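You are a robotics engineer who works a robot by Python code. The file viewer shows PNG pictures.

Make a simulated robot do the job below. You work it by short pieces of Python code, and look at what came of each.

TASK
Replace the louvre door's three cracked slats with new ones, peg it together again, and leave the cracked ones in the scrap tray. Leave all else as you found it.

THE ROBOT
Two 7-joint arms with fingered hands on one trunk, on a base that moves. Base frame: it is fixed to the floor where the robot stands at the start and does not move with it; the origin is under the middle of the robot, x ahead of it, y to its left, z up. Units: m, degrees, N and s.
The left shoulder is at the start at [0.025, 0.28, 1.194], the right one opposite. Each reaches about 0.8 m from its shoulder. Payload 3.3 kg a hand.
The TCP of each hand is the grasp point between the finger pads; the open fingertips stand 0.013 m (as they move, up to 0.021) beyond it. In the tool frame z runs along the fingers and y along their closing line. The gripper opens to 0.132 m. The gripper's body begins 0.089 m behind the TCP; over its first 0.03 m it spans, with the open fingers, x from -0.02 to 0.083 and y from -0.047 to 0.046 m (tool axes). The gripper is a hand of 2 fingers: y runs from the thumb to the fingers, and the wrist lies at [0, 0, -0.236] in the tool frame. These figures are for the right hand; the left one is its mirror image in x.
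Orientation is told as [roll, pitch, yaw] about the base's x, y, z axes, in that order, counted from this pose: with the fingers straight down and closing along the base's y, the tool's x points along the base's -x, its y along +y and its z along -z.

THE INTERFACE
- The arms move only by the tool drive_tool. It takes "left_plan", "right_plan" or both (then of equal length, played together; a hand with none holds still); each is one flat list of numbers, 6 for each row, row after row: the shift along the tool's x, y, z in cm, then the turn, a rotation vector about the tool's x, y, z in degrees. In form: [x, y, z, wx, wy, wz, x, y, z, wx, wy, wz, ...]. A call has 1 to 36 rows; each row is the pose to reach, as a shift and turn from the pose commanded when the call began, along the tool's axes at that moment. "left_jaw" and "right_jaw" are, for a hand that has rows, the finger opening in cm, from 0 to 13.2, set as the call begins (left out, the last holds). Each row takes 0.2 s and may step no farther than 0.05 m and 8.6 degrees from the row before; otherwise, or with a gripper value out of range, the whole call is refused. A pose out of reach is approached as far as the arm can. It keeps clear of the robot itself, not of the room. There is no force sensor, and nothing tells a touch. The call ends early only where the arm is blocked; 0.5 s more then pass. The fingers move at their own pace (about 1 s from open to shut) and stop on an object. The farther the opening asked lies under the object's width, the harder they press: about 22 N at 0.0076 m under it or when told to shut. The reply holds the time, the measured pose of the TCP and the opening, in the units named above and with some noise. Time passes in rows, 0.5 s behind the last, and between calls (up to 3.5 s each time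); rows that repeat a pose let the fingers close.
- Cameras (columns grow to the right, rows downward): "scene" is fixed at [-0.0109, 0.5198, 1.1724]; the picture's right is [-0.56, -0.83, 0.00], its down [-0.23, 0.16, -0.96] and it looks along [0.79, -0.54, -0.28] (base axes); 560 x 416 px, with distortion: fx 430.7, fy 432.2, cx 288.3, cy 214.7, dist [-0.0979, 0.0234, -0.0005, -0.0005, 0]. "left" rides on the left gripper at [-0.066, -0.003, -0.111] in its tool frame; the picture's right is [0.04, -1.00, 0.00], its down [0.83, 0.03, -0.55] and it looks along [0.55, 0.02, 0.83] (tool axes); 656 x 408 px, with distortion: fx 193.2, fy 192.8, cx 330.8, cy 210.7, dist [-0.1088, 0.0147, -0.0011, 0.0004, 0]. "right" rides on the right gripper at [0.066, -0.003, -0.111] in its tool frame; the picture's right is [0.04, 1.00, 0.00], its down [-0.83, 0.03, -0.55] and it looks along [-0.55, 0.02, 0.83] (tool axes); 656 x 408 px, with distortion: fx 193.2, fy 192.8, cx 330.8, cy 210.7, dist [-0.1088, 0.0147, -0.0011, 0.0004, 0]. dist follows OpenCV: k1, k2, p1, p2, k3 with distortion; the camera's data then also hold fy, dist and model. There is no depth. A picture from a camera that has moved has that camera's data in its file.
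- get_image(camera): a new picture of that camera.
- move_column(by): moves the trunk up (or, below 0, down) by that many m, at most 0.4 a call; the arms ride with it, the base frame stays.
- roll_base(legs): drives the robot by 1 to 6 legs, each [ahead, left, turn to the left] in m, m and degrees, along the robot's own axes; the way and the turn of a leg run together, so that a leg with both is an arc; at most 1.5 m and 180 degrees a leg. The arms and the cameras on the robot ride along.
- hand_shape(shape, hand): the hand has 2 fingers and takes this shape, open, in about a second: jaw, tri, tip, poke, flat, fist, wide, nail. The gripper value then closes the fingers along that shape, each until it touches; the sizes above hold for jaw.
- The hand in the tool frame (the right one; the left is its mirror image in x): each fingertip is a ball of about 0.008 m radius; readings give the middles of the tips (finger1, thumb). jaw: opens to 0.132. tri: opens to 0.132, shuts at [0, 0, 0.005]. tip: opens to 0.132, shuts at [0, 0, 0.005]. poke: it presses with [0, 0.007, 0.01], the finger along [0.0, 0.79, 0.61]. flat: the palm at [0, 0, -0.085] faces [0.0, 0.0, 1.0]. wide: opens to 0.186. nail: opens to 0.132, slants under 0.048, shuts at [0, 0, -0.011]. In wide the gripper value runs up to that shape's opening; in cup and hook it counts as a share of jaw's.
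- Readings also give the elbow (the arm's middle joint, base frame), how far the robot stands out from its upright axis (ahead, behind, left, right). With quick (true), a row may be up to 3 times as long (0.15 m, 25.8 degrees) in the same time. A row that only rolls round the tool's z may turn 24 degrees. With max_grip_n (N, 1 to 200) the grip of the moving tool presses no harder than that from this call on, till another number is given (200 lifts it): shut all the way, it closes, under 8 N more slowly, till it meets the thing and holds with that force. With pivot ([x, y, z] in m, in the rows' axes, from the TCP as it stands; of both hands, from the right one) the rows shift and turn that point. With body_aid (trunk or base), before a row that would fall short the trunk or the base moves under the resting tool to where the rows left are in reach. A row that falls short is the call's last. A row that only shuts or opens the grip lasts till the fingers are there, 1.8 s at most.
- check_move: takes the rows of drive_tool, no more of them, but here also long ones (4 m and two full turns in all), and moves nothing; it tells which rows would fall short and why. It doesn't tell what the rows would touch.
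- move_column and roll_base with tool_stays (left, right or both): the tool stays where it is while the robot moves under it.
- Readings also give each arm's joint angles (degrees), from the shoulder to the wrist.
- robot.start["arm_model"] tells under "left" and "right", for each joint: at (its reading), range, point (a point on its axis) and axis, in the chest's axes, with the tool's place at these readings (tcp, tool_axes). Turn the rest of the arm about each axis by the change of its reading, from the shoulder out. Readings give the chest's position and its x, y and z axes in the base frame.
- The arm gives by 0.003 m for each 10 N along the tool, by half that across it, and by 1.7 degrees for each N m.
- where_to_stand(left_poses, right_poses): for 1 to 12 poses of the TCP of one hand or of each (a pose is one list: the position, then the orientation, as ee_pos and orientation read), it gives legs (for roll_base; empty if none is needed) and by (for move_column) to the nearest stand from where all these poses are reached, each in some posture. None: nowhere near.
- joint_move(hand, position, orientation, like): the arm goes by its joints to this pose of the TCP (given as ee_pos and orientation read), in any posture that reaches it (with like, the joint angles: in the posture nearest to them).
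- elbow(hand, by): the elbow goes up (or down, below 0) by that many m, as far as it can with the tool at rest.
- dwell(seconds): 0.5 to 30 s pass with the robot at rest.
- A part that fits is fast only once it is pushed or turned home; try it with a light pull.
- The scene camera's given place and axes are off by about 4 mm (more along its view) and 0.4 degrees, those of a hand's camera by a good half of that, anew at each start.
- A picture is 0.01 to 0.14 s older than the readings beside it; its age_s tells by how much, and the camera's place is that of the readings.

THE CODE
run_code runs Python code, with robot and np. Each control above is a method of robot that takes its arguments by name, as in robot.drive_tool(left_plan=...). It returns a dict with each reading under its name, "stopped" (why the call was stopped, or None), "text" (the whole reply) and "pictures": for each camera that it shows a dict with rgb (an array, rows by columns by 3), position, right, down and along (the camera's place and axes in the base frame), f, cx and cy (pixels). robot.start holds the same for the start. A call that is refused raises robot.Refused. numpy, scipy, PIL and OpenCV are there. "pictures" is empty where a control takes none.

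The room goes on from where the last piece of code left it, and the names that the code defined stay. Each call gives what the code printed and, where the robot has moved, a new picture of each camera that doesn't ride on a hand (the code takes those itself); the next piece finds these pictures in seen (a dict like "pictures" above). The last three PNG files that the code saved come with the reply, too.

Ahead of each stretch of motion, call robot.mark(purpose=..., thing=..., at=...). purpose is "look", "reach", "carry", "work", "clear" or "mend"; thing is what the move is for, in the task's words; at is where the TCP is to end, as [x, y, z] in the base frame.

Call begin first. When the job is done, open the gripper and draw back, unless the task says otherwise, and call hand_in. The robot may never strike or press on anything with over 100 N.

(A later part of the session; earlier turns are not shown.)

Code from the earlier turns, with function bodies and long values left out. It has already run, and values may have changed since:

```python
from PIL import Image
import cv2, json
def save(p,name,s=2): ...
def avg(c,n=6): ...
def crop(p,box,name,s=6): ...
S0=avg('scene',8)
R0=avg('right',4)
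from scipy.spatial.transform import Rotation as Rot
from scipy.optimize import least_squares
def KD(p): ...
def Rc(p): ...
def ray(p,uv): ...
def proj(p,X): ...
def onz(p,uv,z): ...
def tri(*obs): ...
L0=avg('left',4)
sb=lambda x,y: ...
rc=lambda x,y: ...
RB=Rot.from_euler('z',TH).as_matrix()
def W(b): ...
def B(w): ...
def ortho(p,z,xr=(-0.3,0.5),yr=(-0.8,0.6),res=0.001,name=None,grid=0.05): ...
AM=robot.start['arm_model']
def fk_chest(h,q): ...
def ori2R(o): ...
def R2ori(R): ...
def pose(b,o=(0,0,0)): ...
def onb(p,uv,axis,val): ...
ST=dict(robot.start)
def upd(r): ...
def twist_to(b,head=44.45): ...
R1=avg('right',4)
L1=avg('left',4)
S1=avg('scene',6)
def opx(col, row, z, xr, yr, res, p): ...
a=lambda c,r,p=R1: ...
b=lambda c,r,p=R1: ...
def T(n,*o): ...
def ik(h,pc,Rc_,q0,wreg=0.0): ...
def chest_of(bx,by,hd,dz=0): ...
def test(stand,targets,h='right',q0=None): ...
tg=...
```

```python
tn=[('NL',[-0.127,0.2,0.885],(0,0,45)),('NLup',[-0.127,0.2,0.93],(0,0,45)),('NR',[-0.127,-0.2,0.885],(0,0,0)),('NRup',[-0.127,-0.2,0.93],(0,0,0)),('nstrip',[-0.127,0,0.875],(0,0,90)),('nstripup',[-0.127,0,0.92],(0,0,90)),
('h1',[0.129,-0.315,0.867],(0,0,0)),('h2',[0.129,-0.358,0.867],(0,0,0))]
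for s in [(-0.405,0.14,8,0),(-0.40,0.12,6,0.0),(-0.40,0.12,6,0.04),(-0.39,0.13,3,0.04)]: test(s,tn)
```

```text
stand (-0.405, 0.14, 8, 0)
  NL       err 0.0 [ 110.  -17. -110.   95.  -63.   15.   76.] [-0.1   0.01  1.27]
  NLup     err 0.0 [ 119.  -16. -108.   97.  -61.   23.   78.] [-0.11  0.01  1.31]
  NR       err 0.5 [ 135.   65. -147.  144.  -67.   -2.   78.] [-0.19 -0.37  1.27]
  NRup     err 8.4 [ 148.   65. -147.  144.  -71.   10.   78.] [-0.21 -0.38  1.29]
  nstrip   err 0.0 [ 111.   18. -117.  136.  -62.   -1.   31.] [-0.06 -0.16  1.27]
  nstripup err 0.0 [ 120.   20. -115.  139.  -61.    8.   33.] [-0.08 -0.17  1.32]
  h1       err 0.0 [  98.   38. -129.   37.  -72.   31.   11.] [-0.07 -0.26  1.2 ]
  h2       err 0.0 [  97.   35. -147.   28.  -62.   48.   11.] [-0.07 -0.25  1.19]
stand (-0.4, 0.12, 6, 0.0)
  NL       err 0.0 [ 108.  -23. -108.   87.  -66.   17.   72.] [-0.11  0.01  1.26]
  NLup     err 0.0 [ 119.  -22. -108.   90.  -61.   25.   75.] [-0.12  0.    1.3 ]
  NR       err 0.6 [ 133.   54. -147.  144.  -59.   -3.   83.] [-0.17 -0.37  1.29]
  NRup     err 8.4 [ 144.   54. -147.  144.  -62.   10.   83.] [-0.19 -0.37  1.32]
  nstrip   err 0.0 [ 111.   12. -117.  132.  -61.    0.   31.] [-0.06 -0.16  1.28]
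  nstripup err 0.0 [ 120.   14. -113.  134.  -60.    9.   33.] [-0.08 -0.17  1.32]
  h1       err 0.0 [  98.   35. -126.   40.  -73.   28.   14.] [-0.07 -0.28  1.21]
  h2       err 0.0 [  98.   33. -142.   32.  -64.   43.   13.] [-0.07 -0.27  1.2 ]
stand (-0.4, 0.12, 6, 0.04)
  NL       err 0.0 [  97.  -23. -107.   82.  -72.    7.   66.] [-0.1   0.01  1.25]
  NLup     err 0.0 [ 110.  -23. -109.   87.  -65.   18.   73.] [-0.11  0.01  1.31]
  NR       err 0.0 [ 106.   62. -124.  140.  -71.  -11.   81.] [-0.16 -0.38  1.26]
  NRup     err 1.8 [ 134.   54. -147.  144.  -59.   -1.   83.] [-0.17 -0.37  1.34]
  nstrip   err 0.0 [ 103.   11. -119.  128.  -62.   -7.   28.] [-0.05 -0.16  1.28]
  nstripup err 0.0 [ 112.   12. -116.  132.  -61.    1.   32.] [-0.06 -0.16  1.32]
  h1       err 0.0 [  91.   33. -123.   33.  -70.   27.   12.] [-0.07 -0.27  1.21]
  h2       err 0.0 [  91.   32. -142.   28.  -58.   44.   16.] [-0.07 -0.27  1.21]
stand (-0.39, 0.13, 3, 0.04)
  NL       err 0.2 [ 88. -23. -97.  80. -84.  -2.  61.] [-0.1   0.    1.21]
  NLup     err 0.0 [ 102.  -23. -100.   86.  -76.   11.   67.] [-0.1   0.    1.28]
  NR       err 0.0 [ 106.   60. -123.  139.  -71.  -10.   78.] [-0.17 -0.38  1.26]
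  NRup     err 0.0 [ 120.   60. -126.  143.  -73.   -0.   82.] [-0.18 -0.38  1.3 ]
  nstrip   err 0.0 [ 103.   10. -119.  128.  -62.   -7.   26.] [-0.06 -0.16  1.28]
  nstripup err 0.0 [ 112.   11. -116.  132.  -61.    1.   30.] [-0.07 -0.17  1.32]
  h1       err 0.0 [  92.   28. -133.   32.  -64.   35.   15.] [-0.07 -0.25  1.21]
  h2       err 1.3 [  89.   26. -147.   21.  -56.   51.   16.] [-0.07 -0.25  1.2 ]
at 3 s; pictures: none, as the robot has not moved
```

```python
from scipy.spatial.transform import Slerp
def avg(c,n=5):
    ps=[robot.get_image(camera=c)['pictures'][c] for i in range(n)]
    p=dict(ps[-1]); p['rgb']=np.clip(np.mean([q['rgb'].astype(float) for q in ps],0)+.5,0,255).astype(np.uint8)
    for k in ('position','right','down','along'): p[k]=np.mean([q[k] for q in ps],0)
    p['sd']=np.std([q['position'] for q in ps],0)
    if c!='scene': p['tcp']=meas(c)
    return p
def meas(h): return B(ST[h+'_ee_pos']),RB.T@ori2R(ST[h+'_orientation'])
CMD={h:meas(h) for h in ('left','right')}
def sync():
    for h in CMD: CMD[h]=meas(h)
def asR(o): return ori2R(o) if np.ndim(o)==1 else np.array(o)
def path(start,wps,v=0.04,w=7.0,blend=0.03,n=None,vend=None):
    pts=[np.array(start[0],float)]+[np.array(p,float) for p,o in wps]; Rs=[start[1]]
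    for p,o in wps: Rs.append(Rs[-1] if o is None else asR(o))
    rr=Rot.from_matrix(np.array(Rs)); pts=np.array(pts)
    dl=np.linalg.norm(np.diff(pts,axis=0),axis=1); da=np.degrees((rr[:-1].inv()*rr[1:]).magnitude())
    seg=np.maximum(np.maximum(dl/v,da/w),1e-6); s=np.r_[0,np.cumsum(seg)]
    sl=Slerp(s,rr)
    lin=lambda t:np.array([np.interp(t,s,pts[:,k]) for k in range(3)])
    def pos(t):
        for i in range(1,len(s)-1):
            a=min(0.5*seg[i-1],blend/max(dl[i-1],1e-6)*seg[i-1]); b_=min(0.5*seg[i],blend/max(dl[i],1e-6)*seg[i])
            if s[i]-a<t<s[i]+b_:
                u=(t-s[i]+a)/(a+b_); return (1-u)**2*lin(s[i]-a)+2*u*(1-u)*pts[i]+u*u*lin(s[i]+b_)
        return lin(t)
    N=n or int(np.ceil(s[-1]+1.3))
    prof=np.ones(N)
    if N>=3: prof[0]=0.5; prof[-1]=0.3
    if N>=5: prof[-2]=0.7; prof[1]=0.9
    while n is None and s[-1]/prof.sum()>1.0:
        prof=np.insert(prof,len(prof)//2,1.0)
    ts=np.clip(np.cumsum(prof)/prof.sum()*s[-1],0,s[-1])
    return [(pos(t),sl(t).as_matrix()) for t in ts]
def rows(start,poses):
    p0,R0=start; out=[]
    for p,R in poses: out+=list(R0.T@(p-p0)*100)+list(np.degrees(Rot.from_matrix(R0.T@R).as_rotvec()))
    return [float(x) for x in out]
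def report(h,r):
    p,R=meas(h); c=CMD[h]
    print('t=%.1f'%ST['clock'],h,'tcp',p,'ori',R2ori(R).round(1),'err mm',((p-c[0])*1000).round(1),'deg',np.degrees(Rot.from_matrix(R@c[1].T).as_rotvec()).round(1),'grip',ST[h+'_grip_width'],'q',ST[h+'_joint angles'],'chest z',ST['chest position'][2],'STOP:' if r['stopped'] else '',r['stopped'] or '')
def play(h,poses,jaw=None,check=False,**kw):
    pl=rows(CMD[h],poses)
    if check:
        r=robot.check_move(**{h+'_plan':pl}); print('check:',r['text']); return r
    a={h+'_plan':pl}; a.update(kw)
    if jaw is not None: a[h+'_jaw']=jaw
    r=upd(robot.drive_tool(**a)); CMD[h]=poses[-1]; report(h,r)
    if r['stopped']: print(r['text'][:400]); 
    return r
def go(h,wps,jaw=None,check=False,v=0.04,w=7.0,blend=0.03,n=None,**kw):
    return play(h,path(CMD[h],wps,v,w,blend,n),jaw,check,**kw)
def mark(purpose,thing,b): robot.mark(purpose=purpose,thing=thing,at=[float(x) for x in W(b)])
wp=[([-0.127,-0.2005,0.925],(0,0,0))]
go('right',wp+[([-0.127,-0.2005,0.885],(0,0,0))],check=True)
mark('reach','peg (near right)',[-0.127,-0.2005,0.885])
go('right',[([-0.125,-0.17,0.97],(0,0,0))]+wp,jaw=4.5)
R2=avg('right'); print(R2['sd'],ST['right_fingertips']); save(R2,'a.png',2)
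```

```text
check: every row is in reach
right fingertips at the last pose, as now bent (base frame): [[0.723, -0.018, 0.881], [0.827, -0.124, 0.881]]
t=5.6 right tcp [-0.1279 -0.2008  0.9258] ori [ 0.  -0.1 -0.1] err mm [-0.9 -0.3  0.8] deg [-0.  -0.1 -0.1] grip 0.0454 q [123.1, 45.1, -123.0, 126.2, -69.5, 11.8, 76.7] chest z 1.1924  
[0. 0. 0.] [[0.0005, 0.0304, 0.0056], [0.0009, -0.031, 0.005]]
at 6 s; pictures: scene, a.png
```

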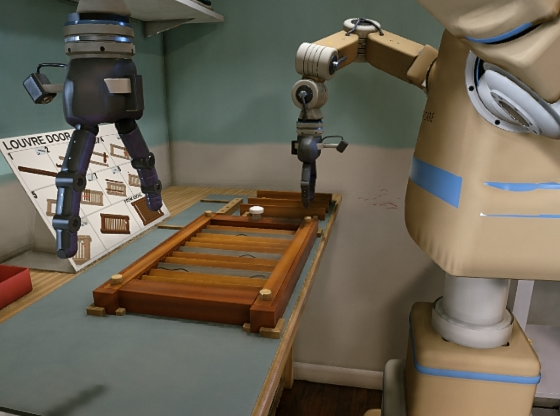

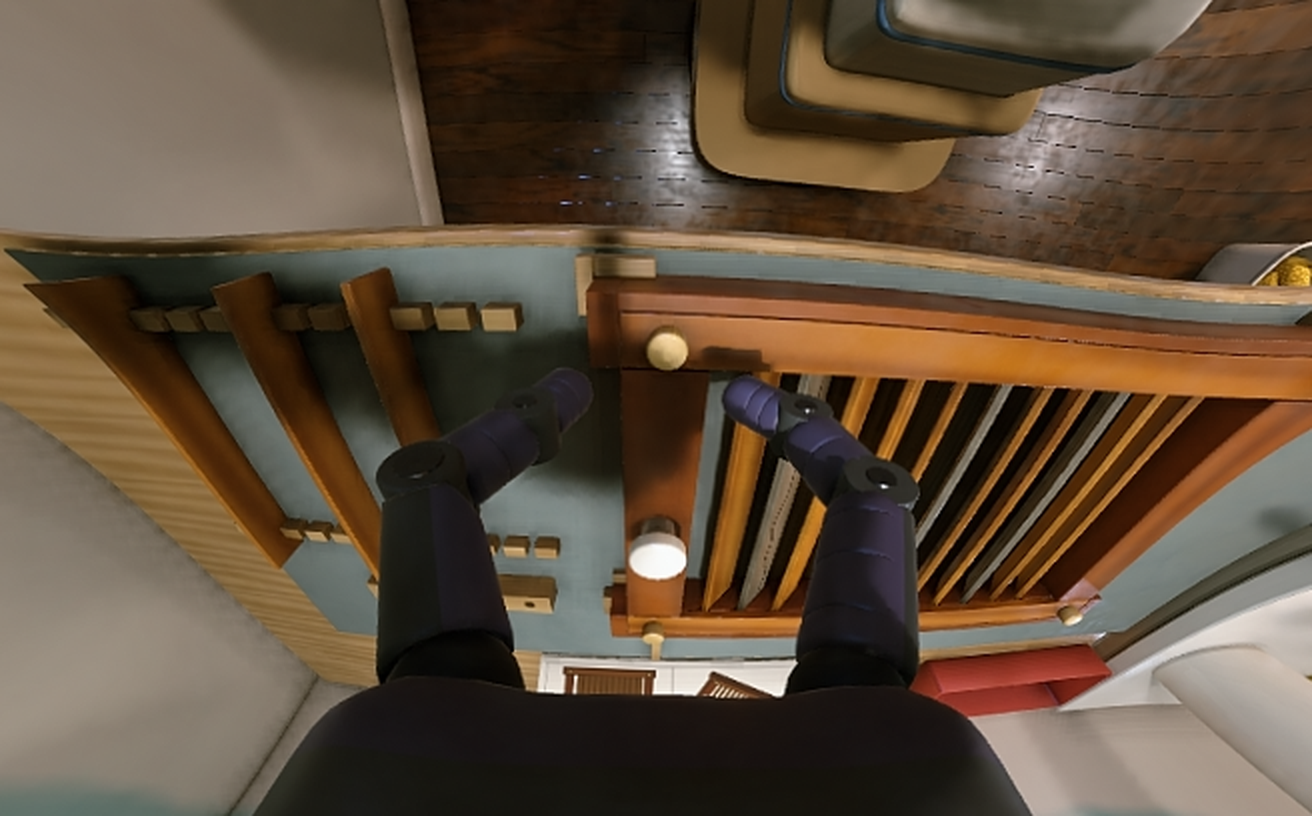

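```python
def cropr(p,box,name,s=8):  # turned by 180 degrees
    im=Image.fromarray(p['rgb']).crop(box); im=im.resize((im.width*s,im.height*s),Image.BICUBIC).rotate(180); im.save(name)
crop(R2,(280,115,440,225),'a.png',9); crop(R2,(295,260,560,335),'b.png',6)
ortho(R2,0.870,xr=(-0.19,0.17),yr=(-0.3,0.28),res=0.0004,name='c.png')
```

```text
at 6 s; pictures: a.png, b.png, c.png
```

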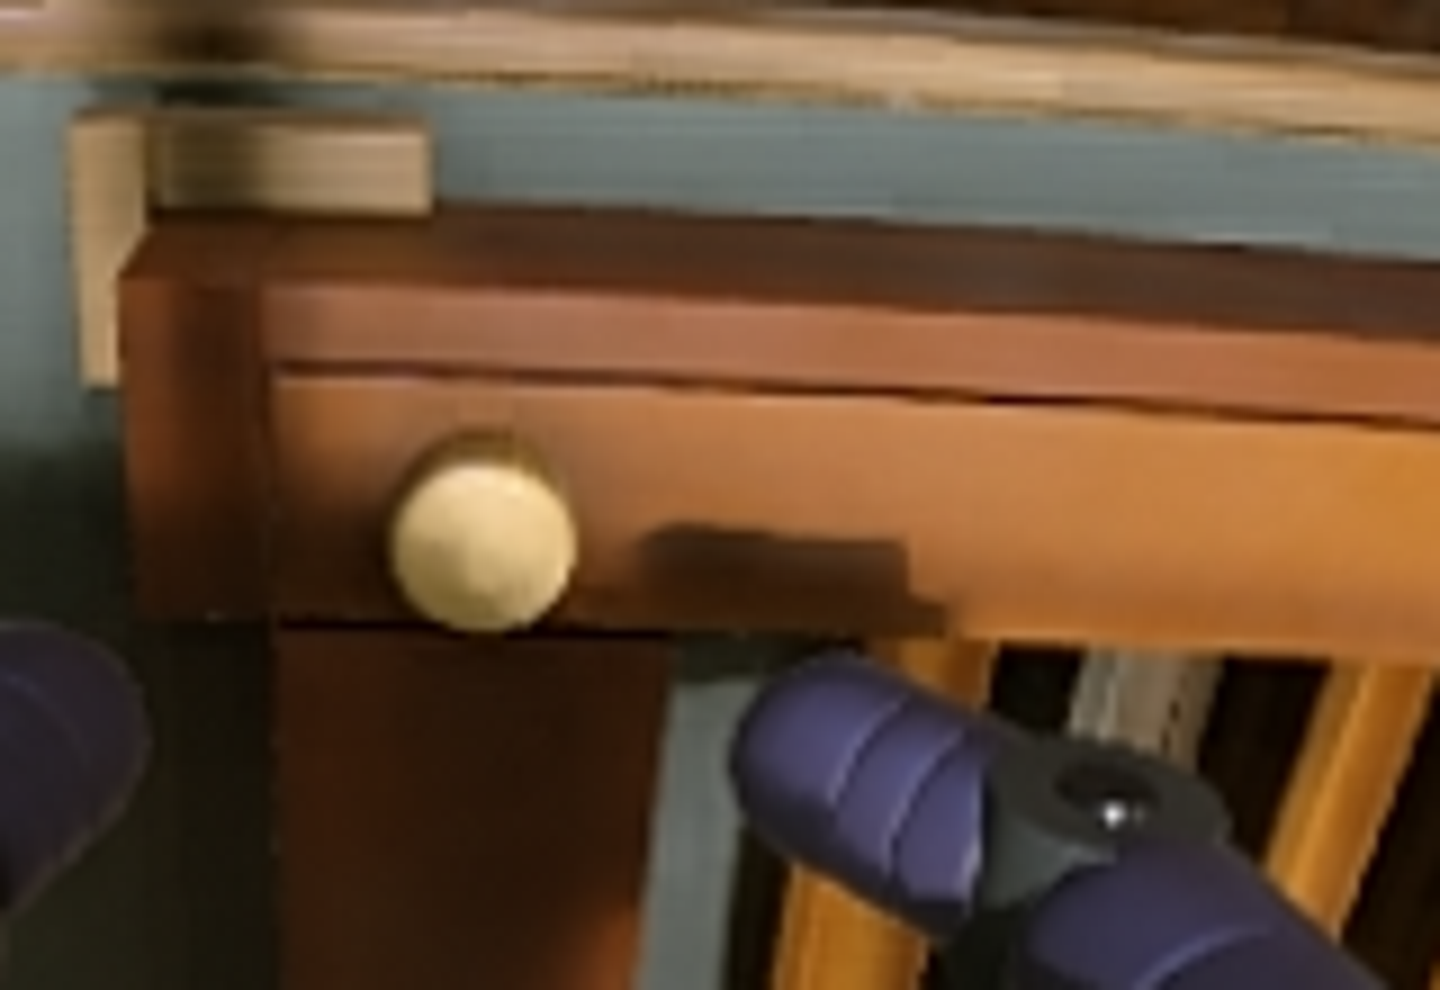

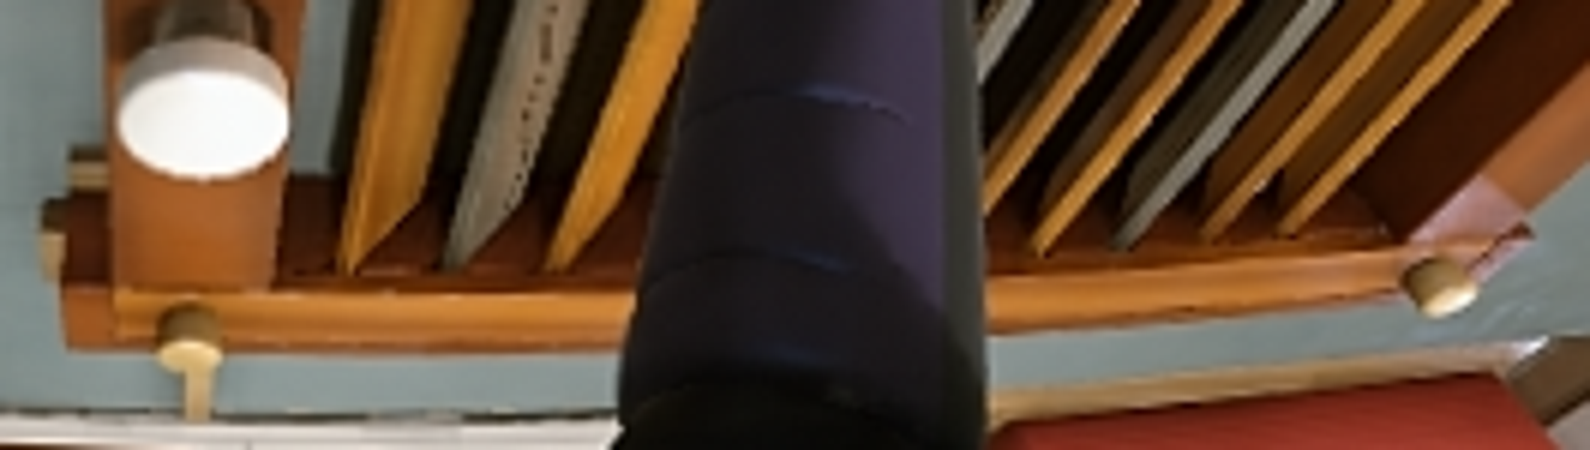

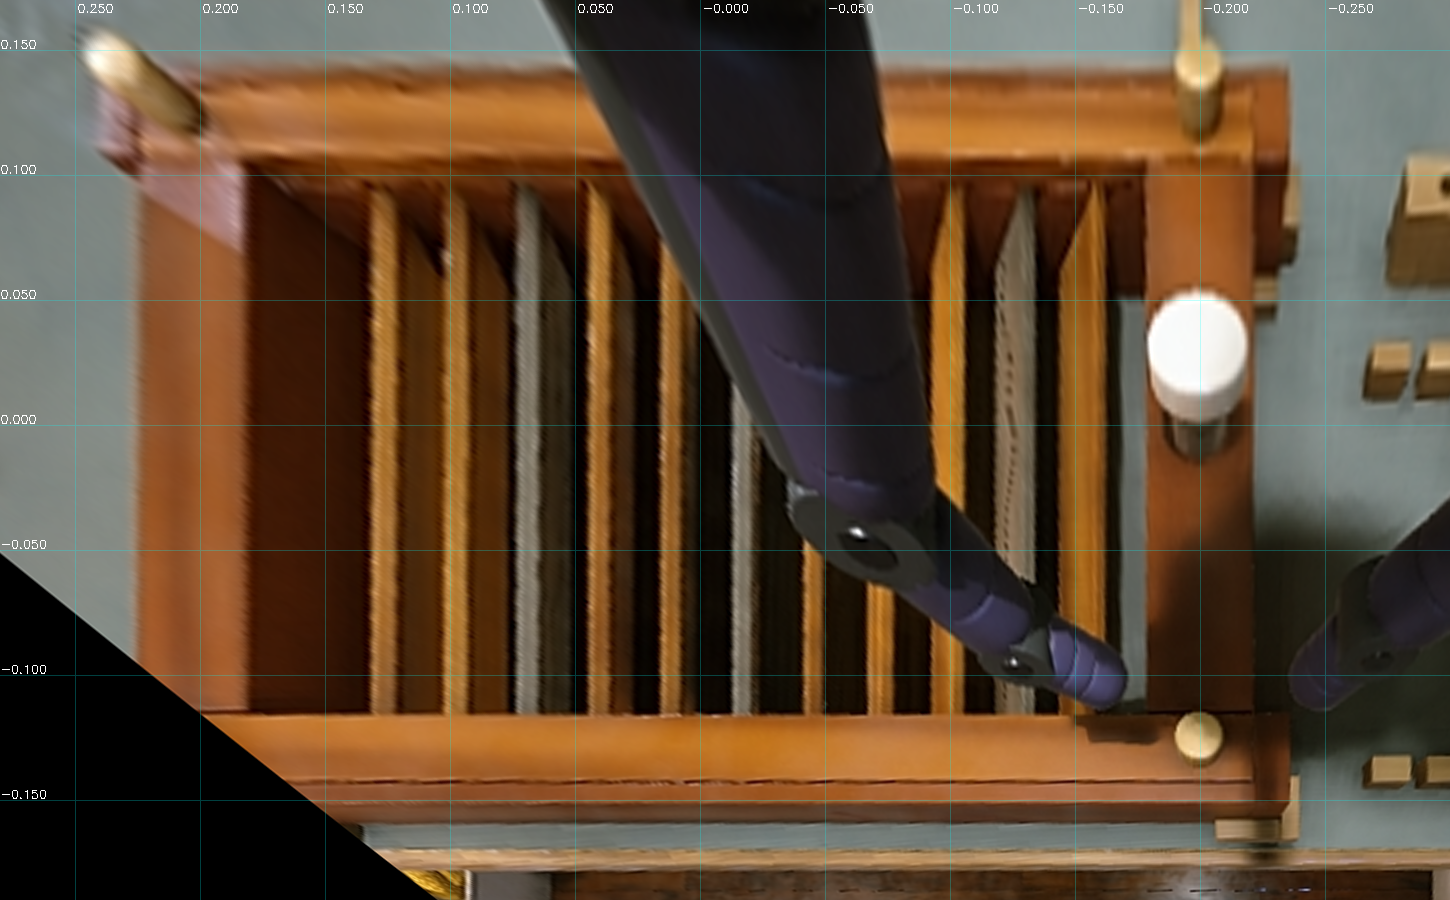

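```python
def grid(p,pts,name,half=12,s=14,cols=4,marks=None):
    tiles=[]
    for i,(lab,uv) in enumerate(pts):
        x0=int(round(uv[0]))-half; y0=int(round(uv[1]))-half
        t=Image.fromarray(p['rgb']).crop((x0,y0,x0+2*half+1,y0+2*half+1)).resize(((2*half+1)*s,)*2,Image.BICUBIC)
        t=np.array(t); t=(255*(t/255.)**0.75).astype(np.uint8).copy()
        c=(int((uv[0]-x0+.5)*s),int((uv[1]-y0+.5)*s))
        cv2.drawMarker(t,c,(0,255,0),cv2.MARKER_CROSS,14,1); cv2.putText(t,'%s %.1f %.1f'%(lab,uv[0],uv[1]),(3,14),0,0.5,(255,255,0),1)
        tiles.append(t)
    while len(tiles)%cols: tiles.append(np.zeros_like(tiles[0]))
    Image.fromarray(np.vstack([np.hstack(tiles[i:i+cols]) for i in range(0,len(tiles),cols)])).save(name)
MP={'pNL':[-0.1268,0.2015,0.881],'pNR':[-0.1268,-0.2005,0.881],'pFL':[0.1235,0.2015,0.881],'pFR':[0.1235,-0.2005,0.881],
'sNRo':[-0.1485,-0.236,0.869],'sNRi':[-0.113,-0.236,0.869],'sFRo':[0.146,-0.236,0.869],'sNLo':[-0.1485,0.2365,0.869],'sFLo':[0.146,0.2365,0.869],
'rNR':[-0.113,-0.179,0.869],'rNL':[-0.113,0.179,0.869],'rFL':[0.109,0.179,0.869],'rFR':[0.109,-0.179,0.869],'h1':[0.129,-0.3145,0.852],'h4':[0.129,-0.4457,0.852],'knob':[0,-0.2,0.896]}
for p,n in ((R2,'a.png'),(R1,'b.png'),(R0,'c.png')):
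    grid(p,[(k,proj(p,W(v))[0]) for k,v in MP.items()],n,half=11,s=14)
```

```text
at 6 s; pictures: a.png, b.png, c.png
```

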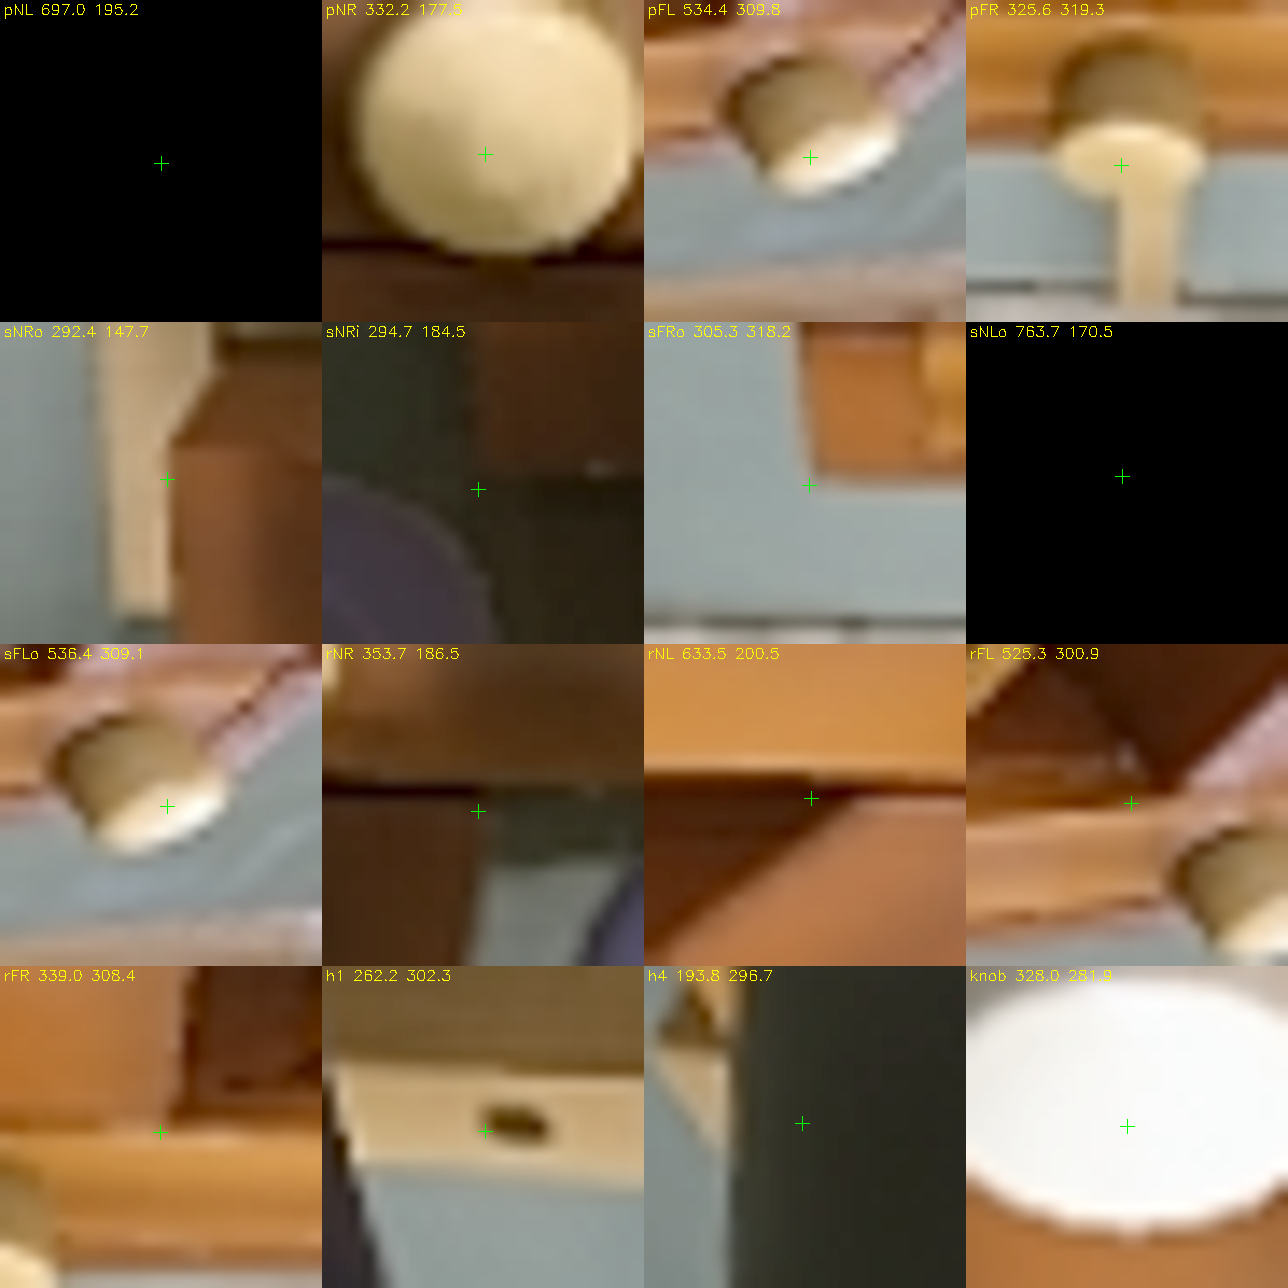

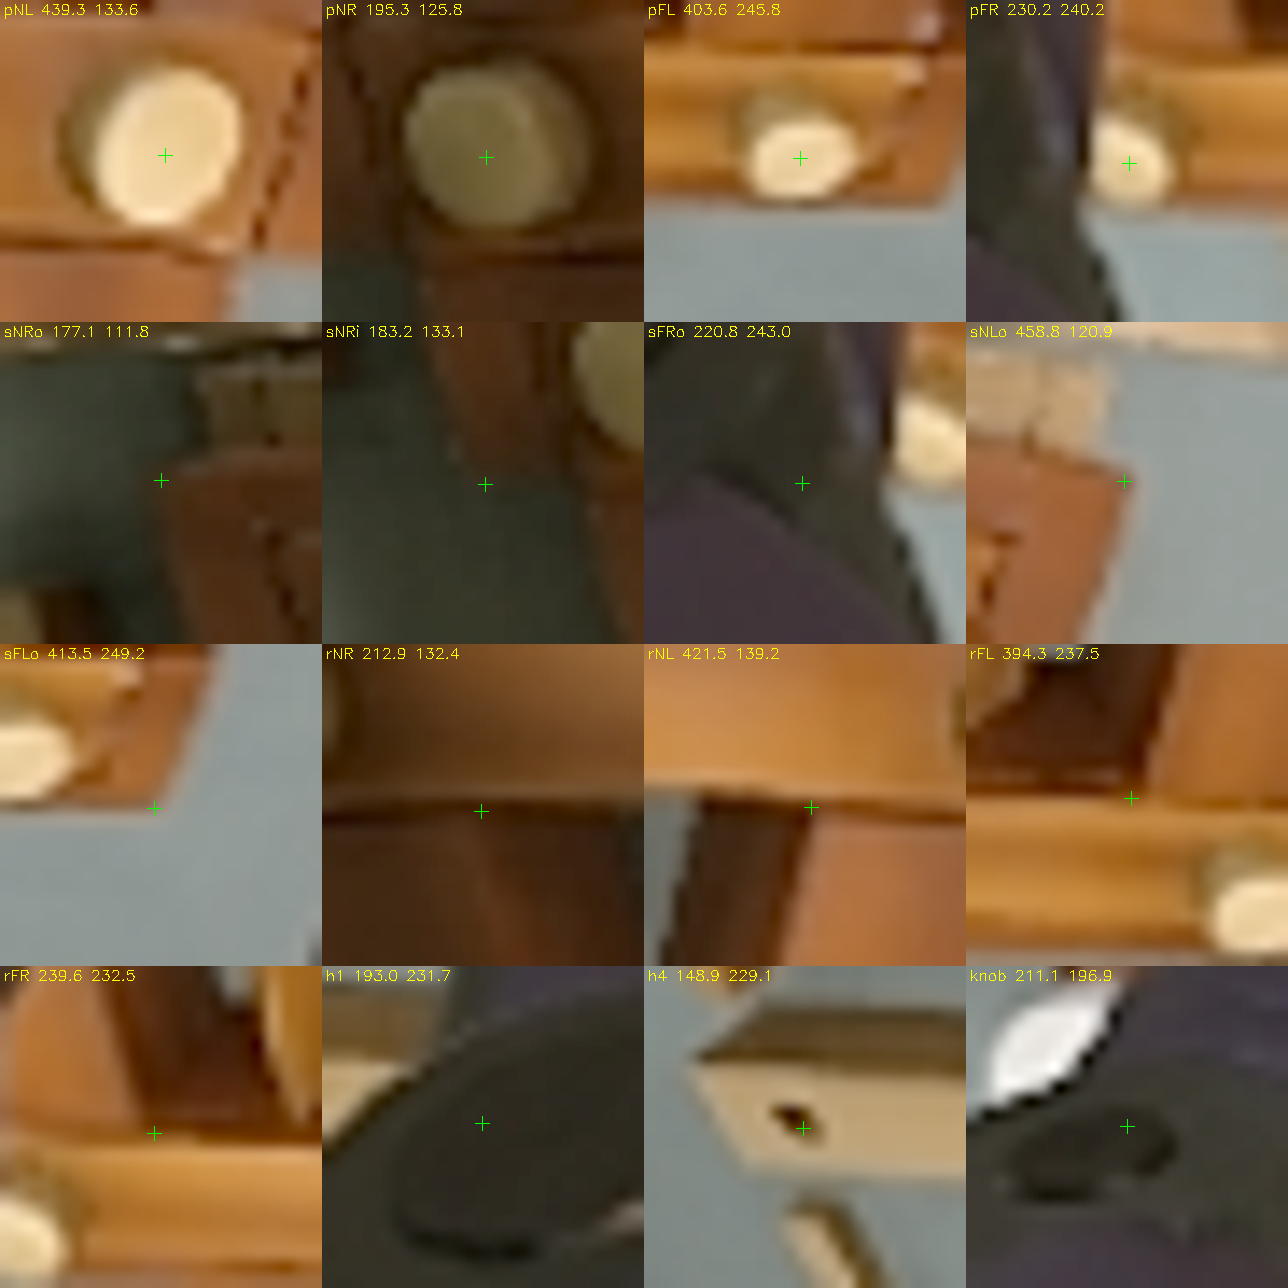

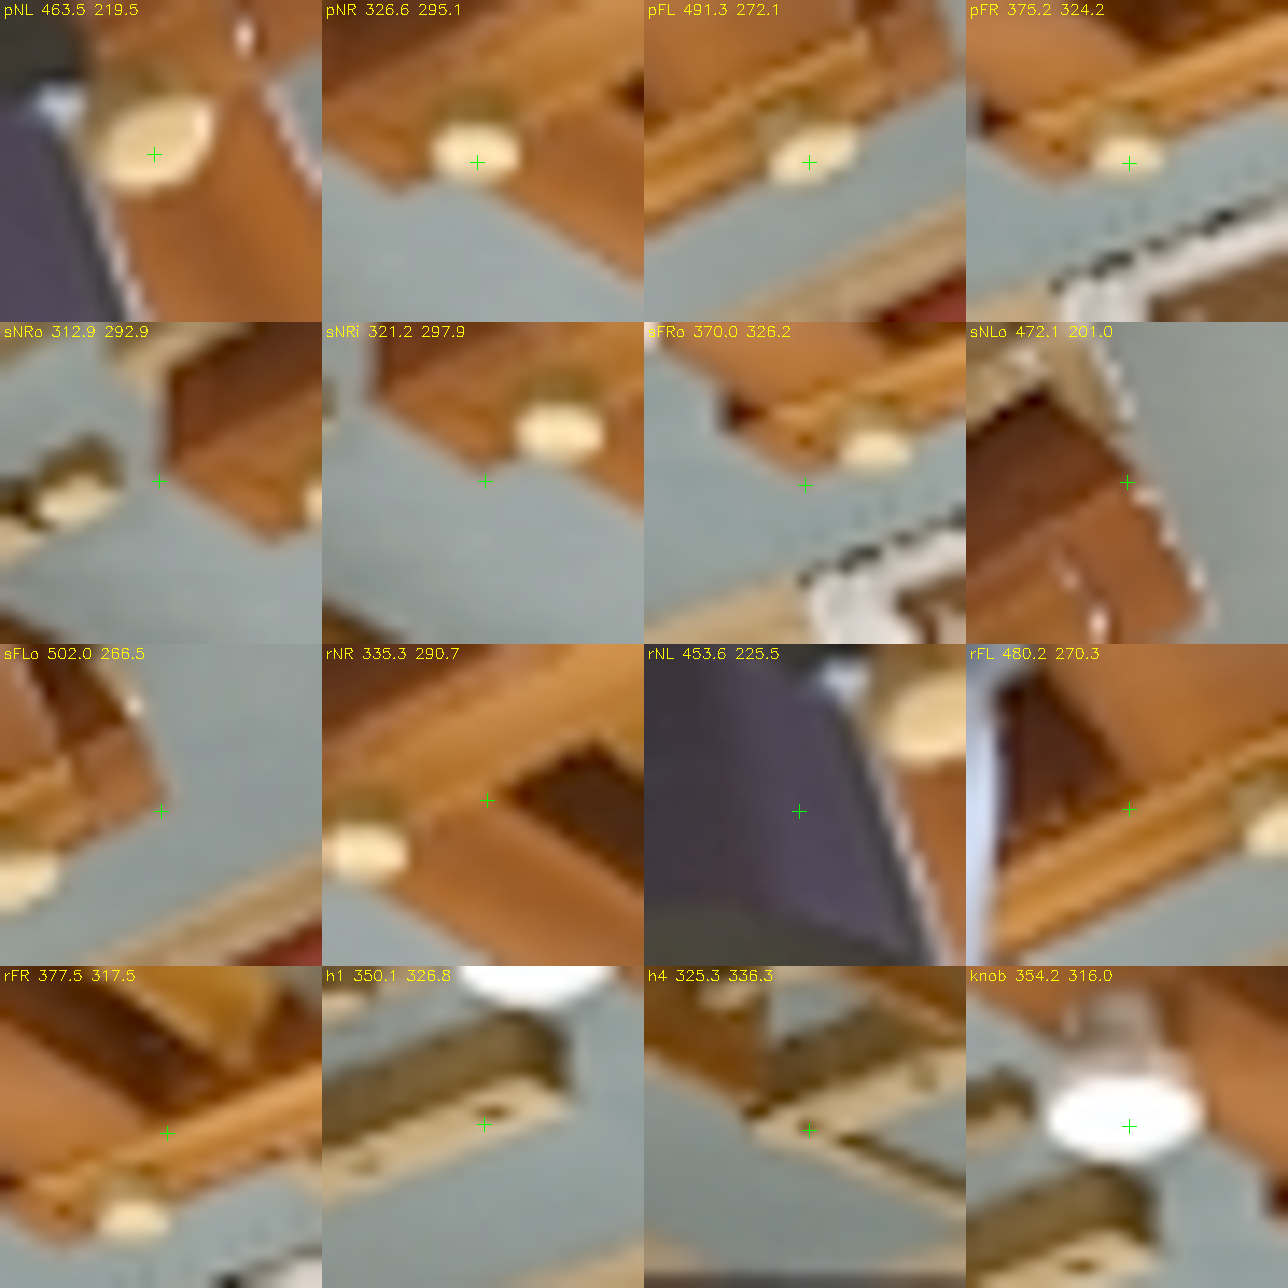

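```python
corr={'R2':{'pNR':(.86,-1.7),'pFL':(1.6,-.1),'pFR':(.6,-.35),'sNRo':(.3,-2.35),'sNRi':(.3,-.9),'sFRo':(.4,-.3),'rNR':(.85,-.85),'rNL':(2.9,.1),'rFL':(3.1,-.6),'rFR':(.5,-.7),'h1':(2.1,-.2)},
'R1':{'pNL':(.15,-.6),'pNR':(-.55,-.55),'pFL':(.15,.05),'sNRo':(-.4,-.3),'sNRi':(-1,-.3),'sNLo':(.7,-.8),'sFLo':(.4,.3),'rNL':(.3,.35),'rFL':(1.05,-.4),'rFR':(-.4,-.2),'h4':(-.4,-.4)},
'R0':{'pNL':(.3,-.65),'pNR':(-.15,-.65),'pFL':(.3,-.5),'pFR':(-.15,-.45),'sNRo':(-.1,-.45),'sNRi':(-.35,-.45),'sFRo':(-.15,-.45),'sNLo':(.4,-.3),'sFLo':(.7,-.65),'h1':(.5,-.85),'h4':(0,-.15)}}
VIEW={'R0':R0,'R1':R1,'R2':R2}
OBS=[(v,k,proj(VIEW[v],W(MP[k]))[0]+np.array(d)) for v in corr for k,d in corr[v].items()]
def adj(p,x):  # x: shift (m) and turn (rad) in the camera's own axes
    q=dict(p); M=Rc(p); q['position']=p['position']+M.T@x[:3]; M2=(M.T@Rot.from_rotvec(x[3:6]).as_matrix()).T
    q['right'],q['down'],q['along']=M2; return q
def BA(OBS,sp=0.0004,sr=0.06,verbose=True):
    vs=sorted({o[0] for o in OBS}); ks=sorted({o[1] for o in OBS})
    def unpack(x): return x[:6],{v:x[6+6*i:12+6*i] for i,v in enumerate(vs)},{k:x[6+6*len(vs)+3*i:9+6*len(vs)+3*i] for i,k in enumerate(ks)}
    def f(x):
        c,dv,pt=unpack(x); cams={v:adj(VIEW[v],c+dv[v]) for v in vs}
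        r=[(proj(cams[v],W(pt[k]))[0]-uv)/0.3 for v,k,uv in OBS]
        r+=[c[:3]/0.0018,c[3:]/np.radians(0.2)]+[np.r_[d[:3]/sp,d[3:]/np.radians(sr)] for d in dv.values()]
        r+=[(pt[k]-MP[k])/0.01 for k in ks]
        for grp in ([k for k in ks if k[0]=='p'],[k for k in ks if k[0] in 'sr'],[k for k in ks if k[0]=='h']):
            if len(grp)>1:
                z=np.array([pt[k][2] for k in grp]); r.append((z-z.mean())/0.0003)
        return np.concatenate(r)
    s=least_squares(f,np.r_[np.zeros(6+6*len(vs)),np.concatenate([MP[k] for k in ks])],x_scale=1e-3,loss='soft_l1',f_scale=2)
    c,dv,pt=unpack(s.x); sd=np.sqrt(np.diag(np.linalg.inv(s.jac.T@s.jac)))
    if verbose:
        print('cam mm',c[:3]*1000,'deg',np.degrees(c[3:]),'sd',sd[:3]*1000,np.degrees(sd[3:6]),'rms px',np.sqrt(np.mean(s.fun[:2*len(OBS)]**2))*.3)
        for v in vs: print(v,(dv[v][:3]*1000).round(2),np.degrees(dv[v][3:]).round(2))
        for k in ks: print(k,pt[k])
    return c,dv,pt
CAL,dv,PT=BA(OBS)
def cal(p): return adj(p,CAL)
def tipoverlay(p,tips,name):
    P_,R_=p['tcp']; im=np.array(Image.fromarray(p['rgb']).crop((250,150,420,240)).resize((170*8,90*8),Image.BICUBIC)); im=(255*(im/255.)**0.7).astype(np.uint8).copy()
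    for q,col in ((p,(255,0,0)),(cal(p),(0,255,0))):
        for t in tips:
            c=W(P_+R_@np.array(t)); d=c-q['position']; d/=np.linalg.norm(d); e1=np.cross(d,[1,0,0]); e1/=np.linalg.norm(e1); e2=np.cross(d,e1)
            for a_ in np.linspace(0,6.28,40):
                u=proj(q,c+0.008*(np.cos(a_)*e1+np.sin(a_)*e2))[0]; cv2.circle(im,(int((u[0]-250+.5)*8),int((u[1]-150+.5)*8)),1,col,-1)
    Image.fromarray(im).save(name)
tipoverlay(R2,ST['right_fingertips'],'a.png')
```

```text
cam mm [ 0.6128 -0.0375  0.4615] deg [-0.0477 -0.0792  0.0979] sd [1.2123 1.3117 1.4441] [0.0807 0.0815 0.1104] rms px 0.13266773678510052
R0 [ 0.06  0.12 -0.08] [-0.05  0.02 -0.01]
R1 [ 0.17 -0.26 -0.01] [0.04 0.01 0.01]
R2 [-0.2   0.14  0.11] [ 0.   -0.04  0.01]
h1 [ 0.1253 -0.3101  0.8534]
h4 [ 0.1253 -0.4438  0.8535]
pFL [0.1227 0.2016 0.8817]
pFR [ 0.121  -0.2001  0.8817]
pNL [-0.1275  0.2017  0.8816]
pNR [-0.1284 -0.1997  0.8816]
rFL [0.1066 0.1811 0.8699]
rFR [ 0.1064 -0.1789  0.8697]
rNL [-0.1121  0.1796  0.8697]
rNR [-0.1139 -0.1784  0.8698]
sFLo [0.1461 0.2373 0.8698]
sFRo [ 0.1433 -0.2357  0.8698]
sNLo [-0.1493  0.2369  0.8699]
sNRi [-0.1143 -0.2355  0.8699]
sNRo [-0.1502 -0.2352  0.8697]
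at 6 s; pictures: a.png
```

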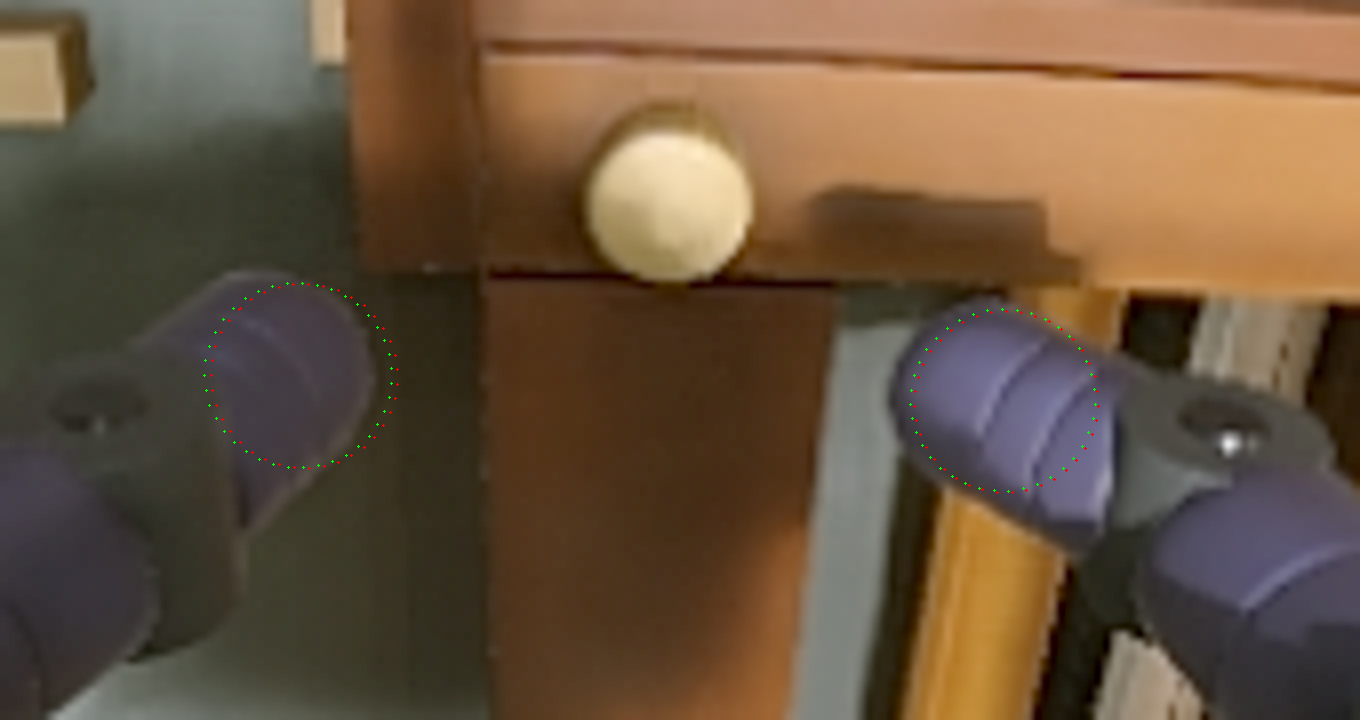

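```python
TIPOBS=[]
P_,R_=R2['tcp']
for t,d in zip(ST['right_fingertips'],[(-2.5,-0.9),(-2.8,-1.3)]):
    X=W(P_+R_@np.array(t)); TIPOBS.append((R2,X,proj(R2,X)[0]+d))
def BA(OBS,sp=0.0004,sr=0.06,verbose=True,groups=None):
    vs=sorted({o[0] for o in OBS}); ks=sorted({o[1] for o in OBS})
    def unpack(x): return x[:6],{v:x[6+6*i:12+6*i] for i,v in enumerate(vs)},{k:x[6+6*len(vs)+3*i:9+6*len(vs)+3*i] for i,k in enumerate(ks)}
    def f(x):
        c,dv,pt=unpack(x); cams={v:adj(VIEW[v],c+dv[v]) for v in vs}
        r=[(proj(cams[v],W(pt[k]))[0]-uv)/0.3 for v,k,uv in OBS]
        r+=[(proj(adj(p,c),X)[0]-uv)/0.7 for p,X,uv in TIPOBS]
        r+=[c[:3]/0.0018,c[3:]/np.radians(0.2)]+[np.r_[d[:3]/sp,d[3:]/np.radians(sr)] for d in dv.values()]
        r+=[(pt[k]-MP[k])/0.01 for k in ks]
        for grp in ([k for k in ks if k[0]=='p'],[k for k in ks if k[0] in 'sr'],[k for k in ks if k[0]=='h']):
            if len(grp)>1:
                z=np.array([pt[k][2] for k in grp]); r.append((z-z.mean())/0.0003)
        return np.concatenate(r)
    s=least_squares(f,np.r_[np.zeros(6+6*len(vs)),np.concatenate([MP[k] for k in ks])],x_scale=1e-3,loss='soft_l1',f_scale=2)
    c,dv,pt=unpack(s.x); sd=np.sqrt(np.diag(np.linalg.inv(s.jac.T@s.jac)))
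    if verbose:
        print('cam mm',c[:3]*1000,'deg',np.degrees(c[3:]),'sd',sd[:3]*1000,np.degrees(sd[3:6]),'rms px',np.sqrt(np.mean(s.fun[:2*len(OBS)]**2))*.3)
        for v in vs: print(v,(dv[v][:3]*1000).round(2),np.degrees(dv[v][3:]).round(2))
        for k in ks: print(k,pt[k])
    return c,dv,pt
CAL,dv,PT=BA(OBS)
tipoverlay(R2,ST['right_fingertips'],'a.png')
p=cal(R0); st=robot.start; Pw=np.array(st['right_ee_pos']); Rw=ori2R(st['right_orientation'])
grid(R0,[('tip',proj(p,Pw+Rw@np.array(t))[0]) for t in st['right_fingertips']],'b.png',half=20,s=12,cols=2)
# peg diameter and slat geometry
c2=cal(R2)
e=lambda x,y:(280+x/9-.5,115+y/9-.5)
print('dia',onb(c2,e(391,547),2,0.8816),onb(c2,e(577,547),2,0.8816))
for n,uv in [('lip outer',e(700,296)),('gap top',e(700,378)),('gap bot',e(700,390)),('strip inner',e(600,622)),('rail',e(600,635)),('strip end',e(275,500))]: print(n,onb(c2,uv,2,0.870))
```

```text
cam mm [1.9343 0.6042 0.5294] deg [-0.0396 -0.077   0.0781] sd [0.3925 0.4011 1.0474] [0.0792 0.0733 0.0992] rms px 0.13353962597745903
R0 [ 0.04  0.04 -0.11] [-0.03  0.02 -0.01]
R1 [ 0.07 -0.3   0.07] [ 0.04 -0.    0.01]
R2 [-0.18  0.23  0.07] [-0.   -0.03  0.01]
h1 [ 0.1256 -0.3085  0.854 ]
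h4 [ 0.1258 -0.4423  0.854 ]
pFL [0.1226 0.2024 0.8824]
pFR [ 0.121  -0.1987  0.8823]
pNL [-0.1271  0.2024  0.8823]
pNR [-0.1279 -0.1983  0.8823]
rFL [0.1065 0.182  0.8706]
rFR [ 0.1065 -0.1774  0.8704]
rNL [-0.1118  0.1805  0.8704]
rNR [-0.1135 -0.177   0.8705]
sFLo [0.1459 0.2381 0.8704]
sFRo [ 0.1433 -0.2341  0.8705]
sNLo [-0.1489  0.2376  0.8706]
sNRi [-0.1138 -0.234   0.8706]
sNRo [-0.1497 -0.2337  0.8704]
dia [-0.1281 -0.2068  0.8816] [-0.1287 -0.1889  0.8816]
lip outer [-0.1503 -0.178   0.87  ]
gap top [-0.1422 -0.1771  0.87  ]
gap bot [-0.141 -0.177  0.87 ]
strip inner [-0.1154 -0.1849  0.87  ]
rail [-0.1139 -0.1847  0.87  ]
strip end [-0.1279 -0.219   0.87  ]
at 6 s; pictures: a.png, b.png
```

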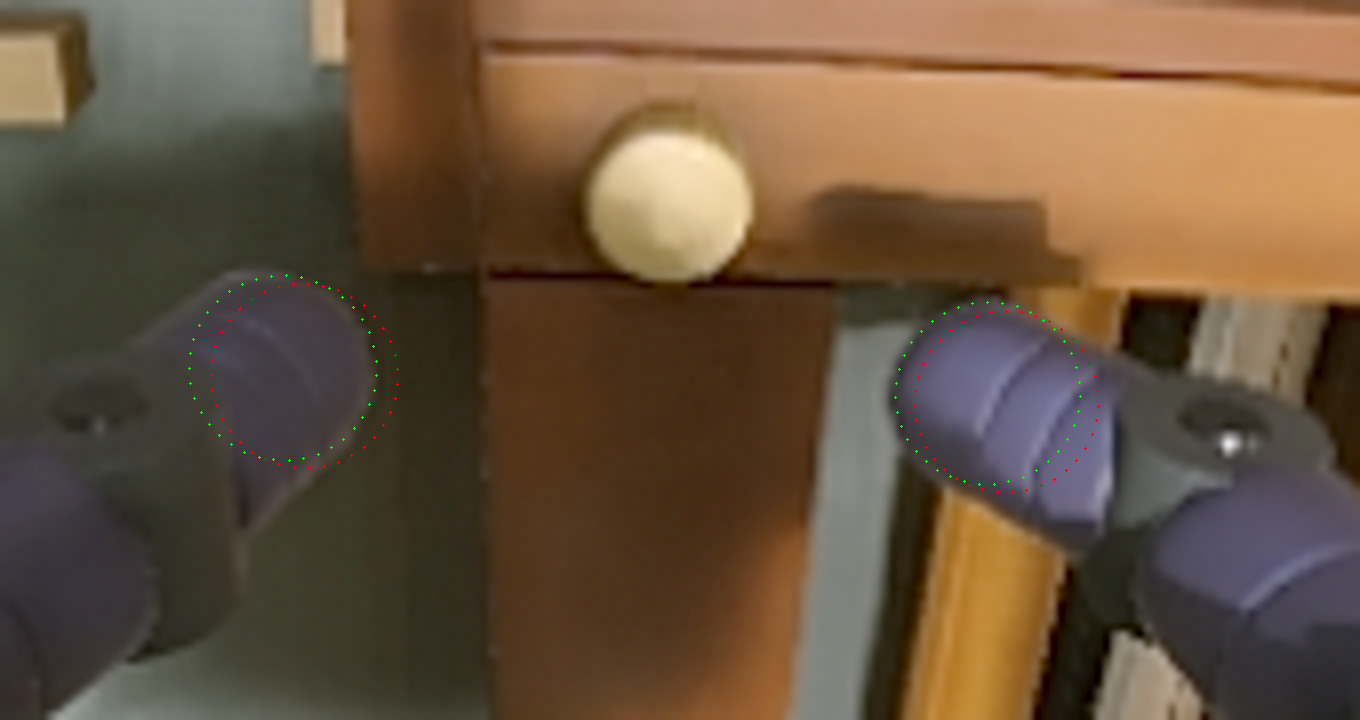

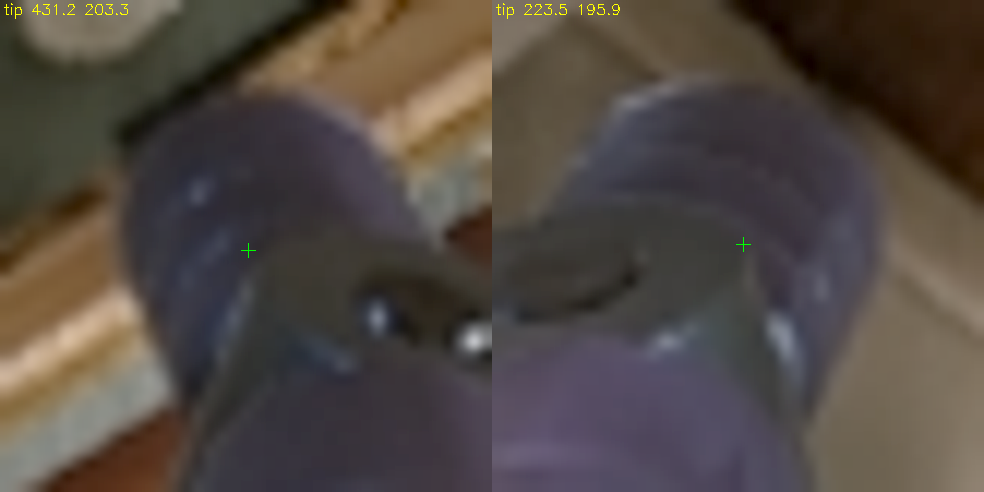

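```python
DY=-0.19  # door yaw in bench axes
def hold(h,n=1): return [CMD[h]]*n
mark('reach','peg (near right)',[-0.128,-0.198,0.884])
go('right',[([-0.1276,-0.1980,0.8838],(0,0,0))],jaw=3.2,v=0.02)
R3=avg('right'); print(ST['right_fingertips']); crop(R3,(270,140,400,240),'a.png',8)
c=cal(R3); grid(R3,[('peg',proj(c,W(PT['pNR']))[0])],'b.png',half=30,s=12,cols=1)
```

```text
t=6.9 right tcp [-0.1267 -0.1986  0.8845] ori [ 0.   0.  -0.2] err mm [ 0.9 -0.6  0.7] deg [ 0.   0.  -0.2] grip 0.0321 q [115.8, 43.9, -124.5, 124.3, -66.3, 4.7, 76.1] chest z 1.1924  
[[0.0, 0.0227, 0.0052], [-0.0005, -0.0235, 0.0043]]
at 7 s; pictures: scene, a.png, b.png
```

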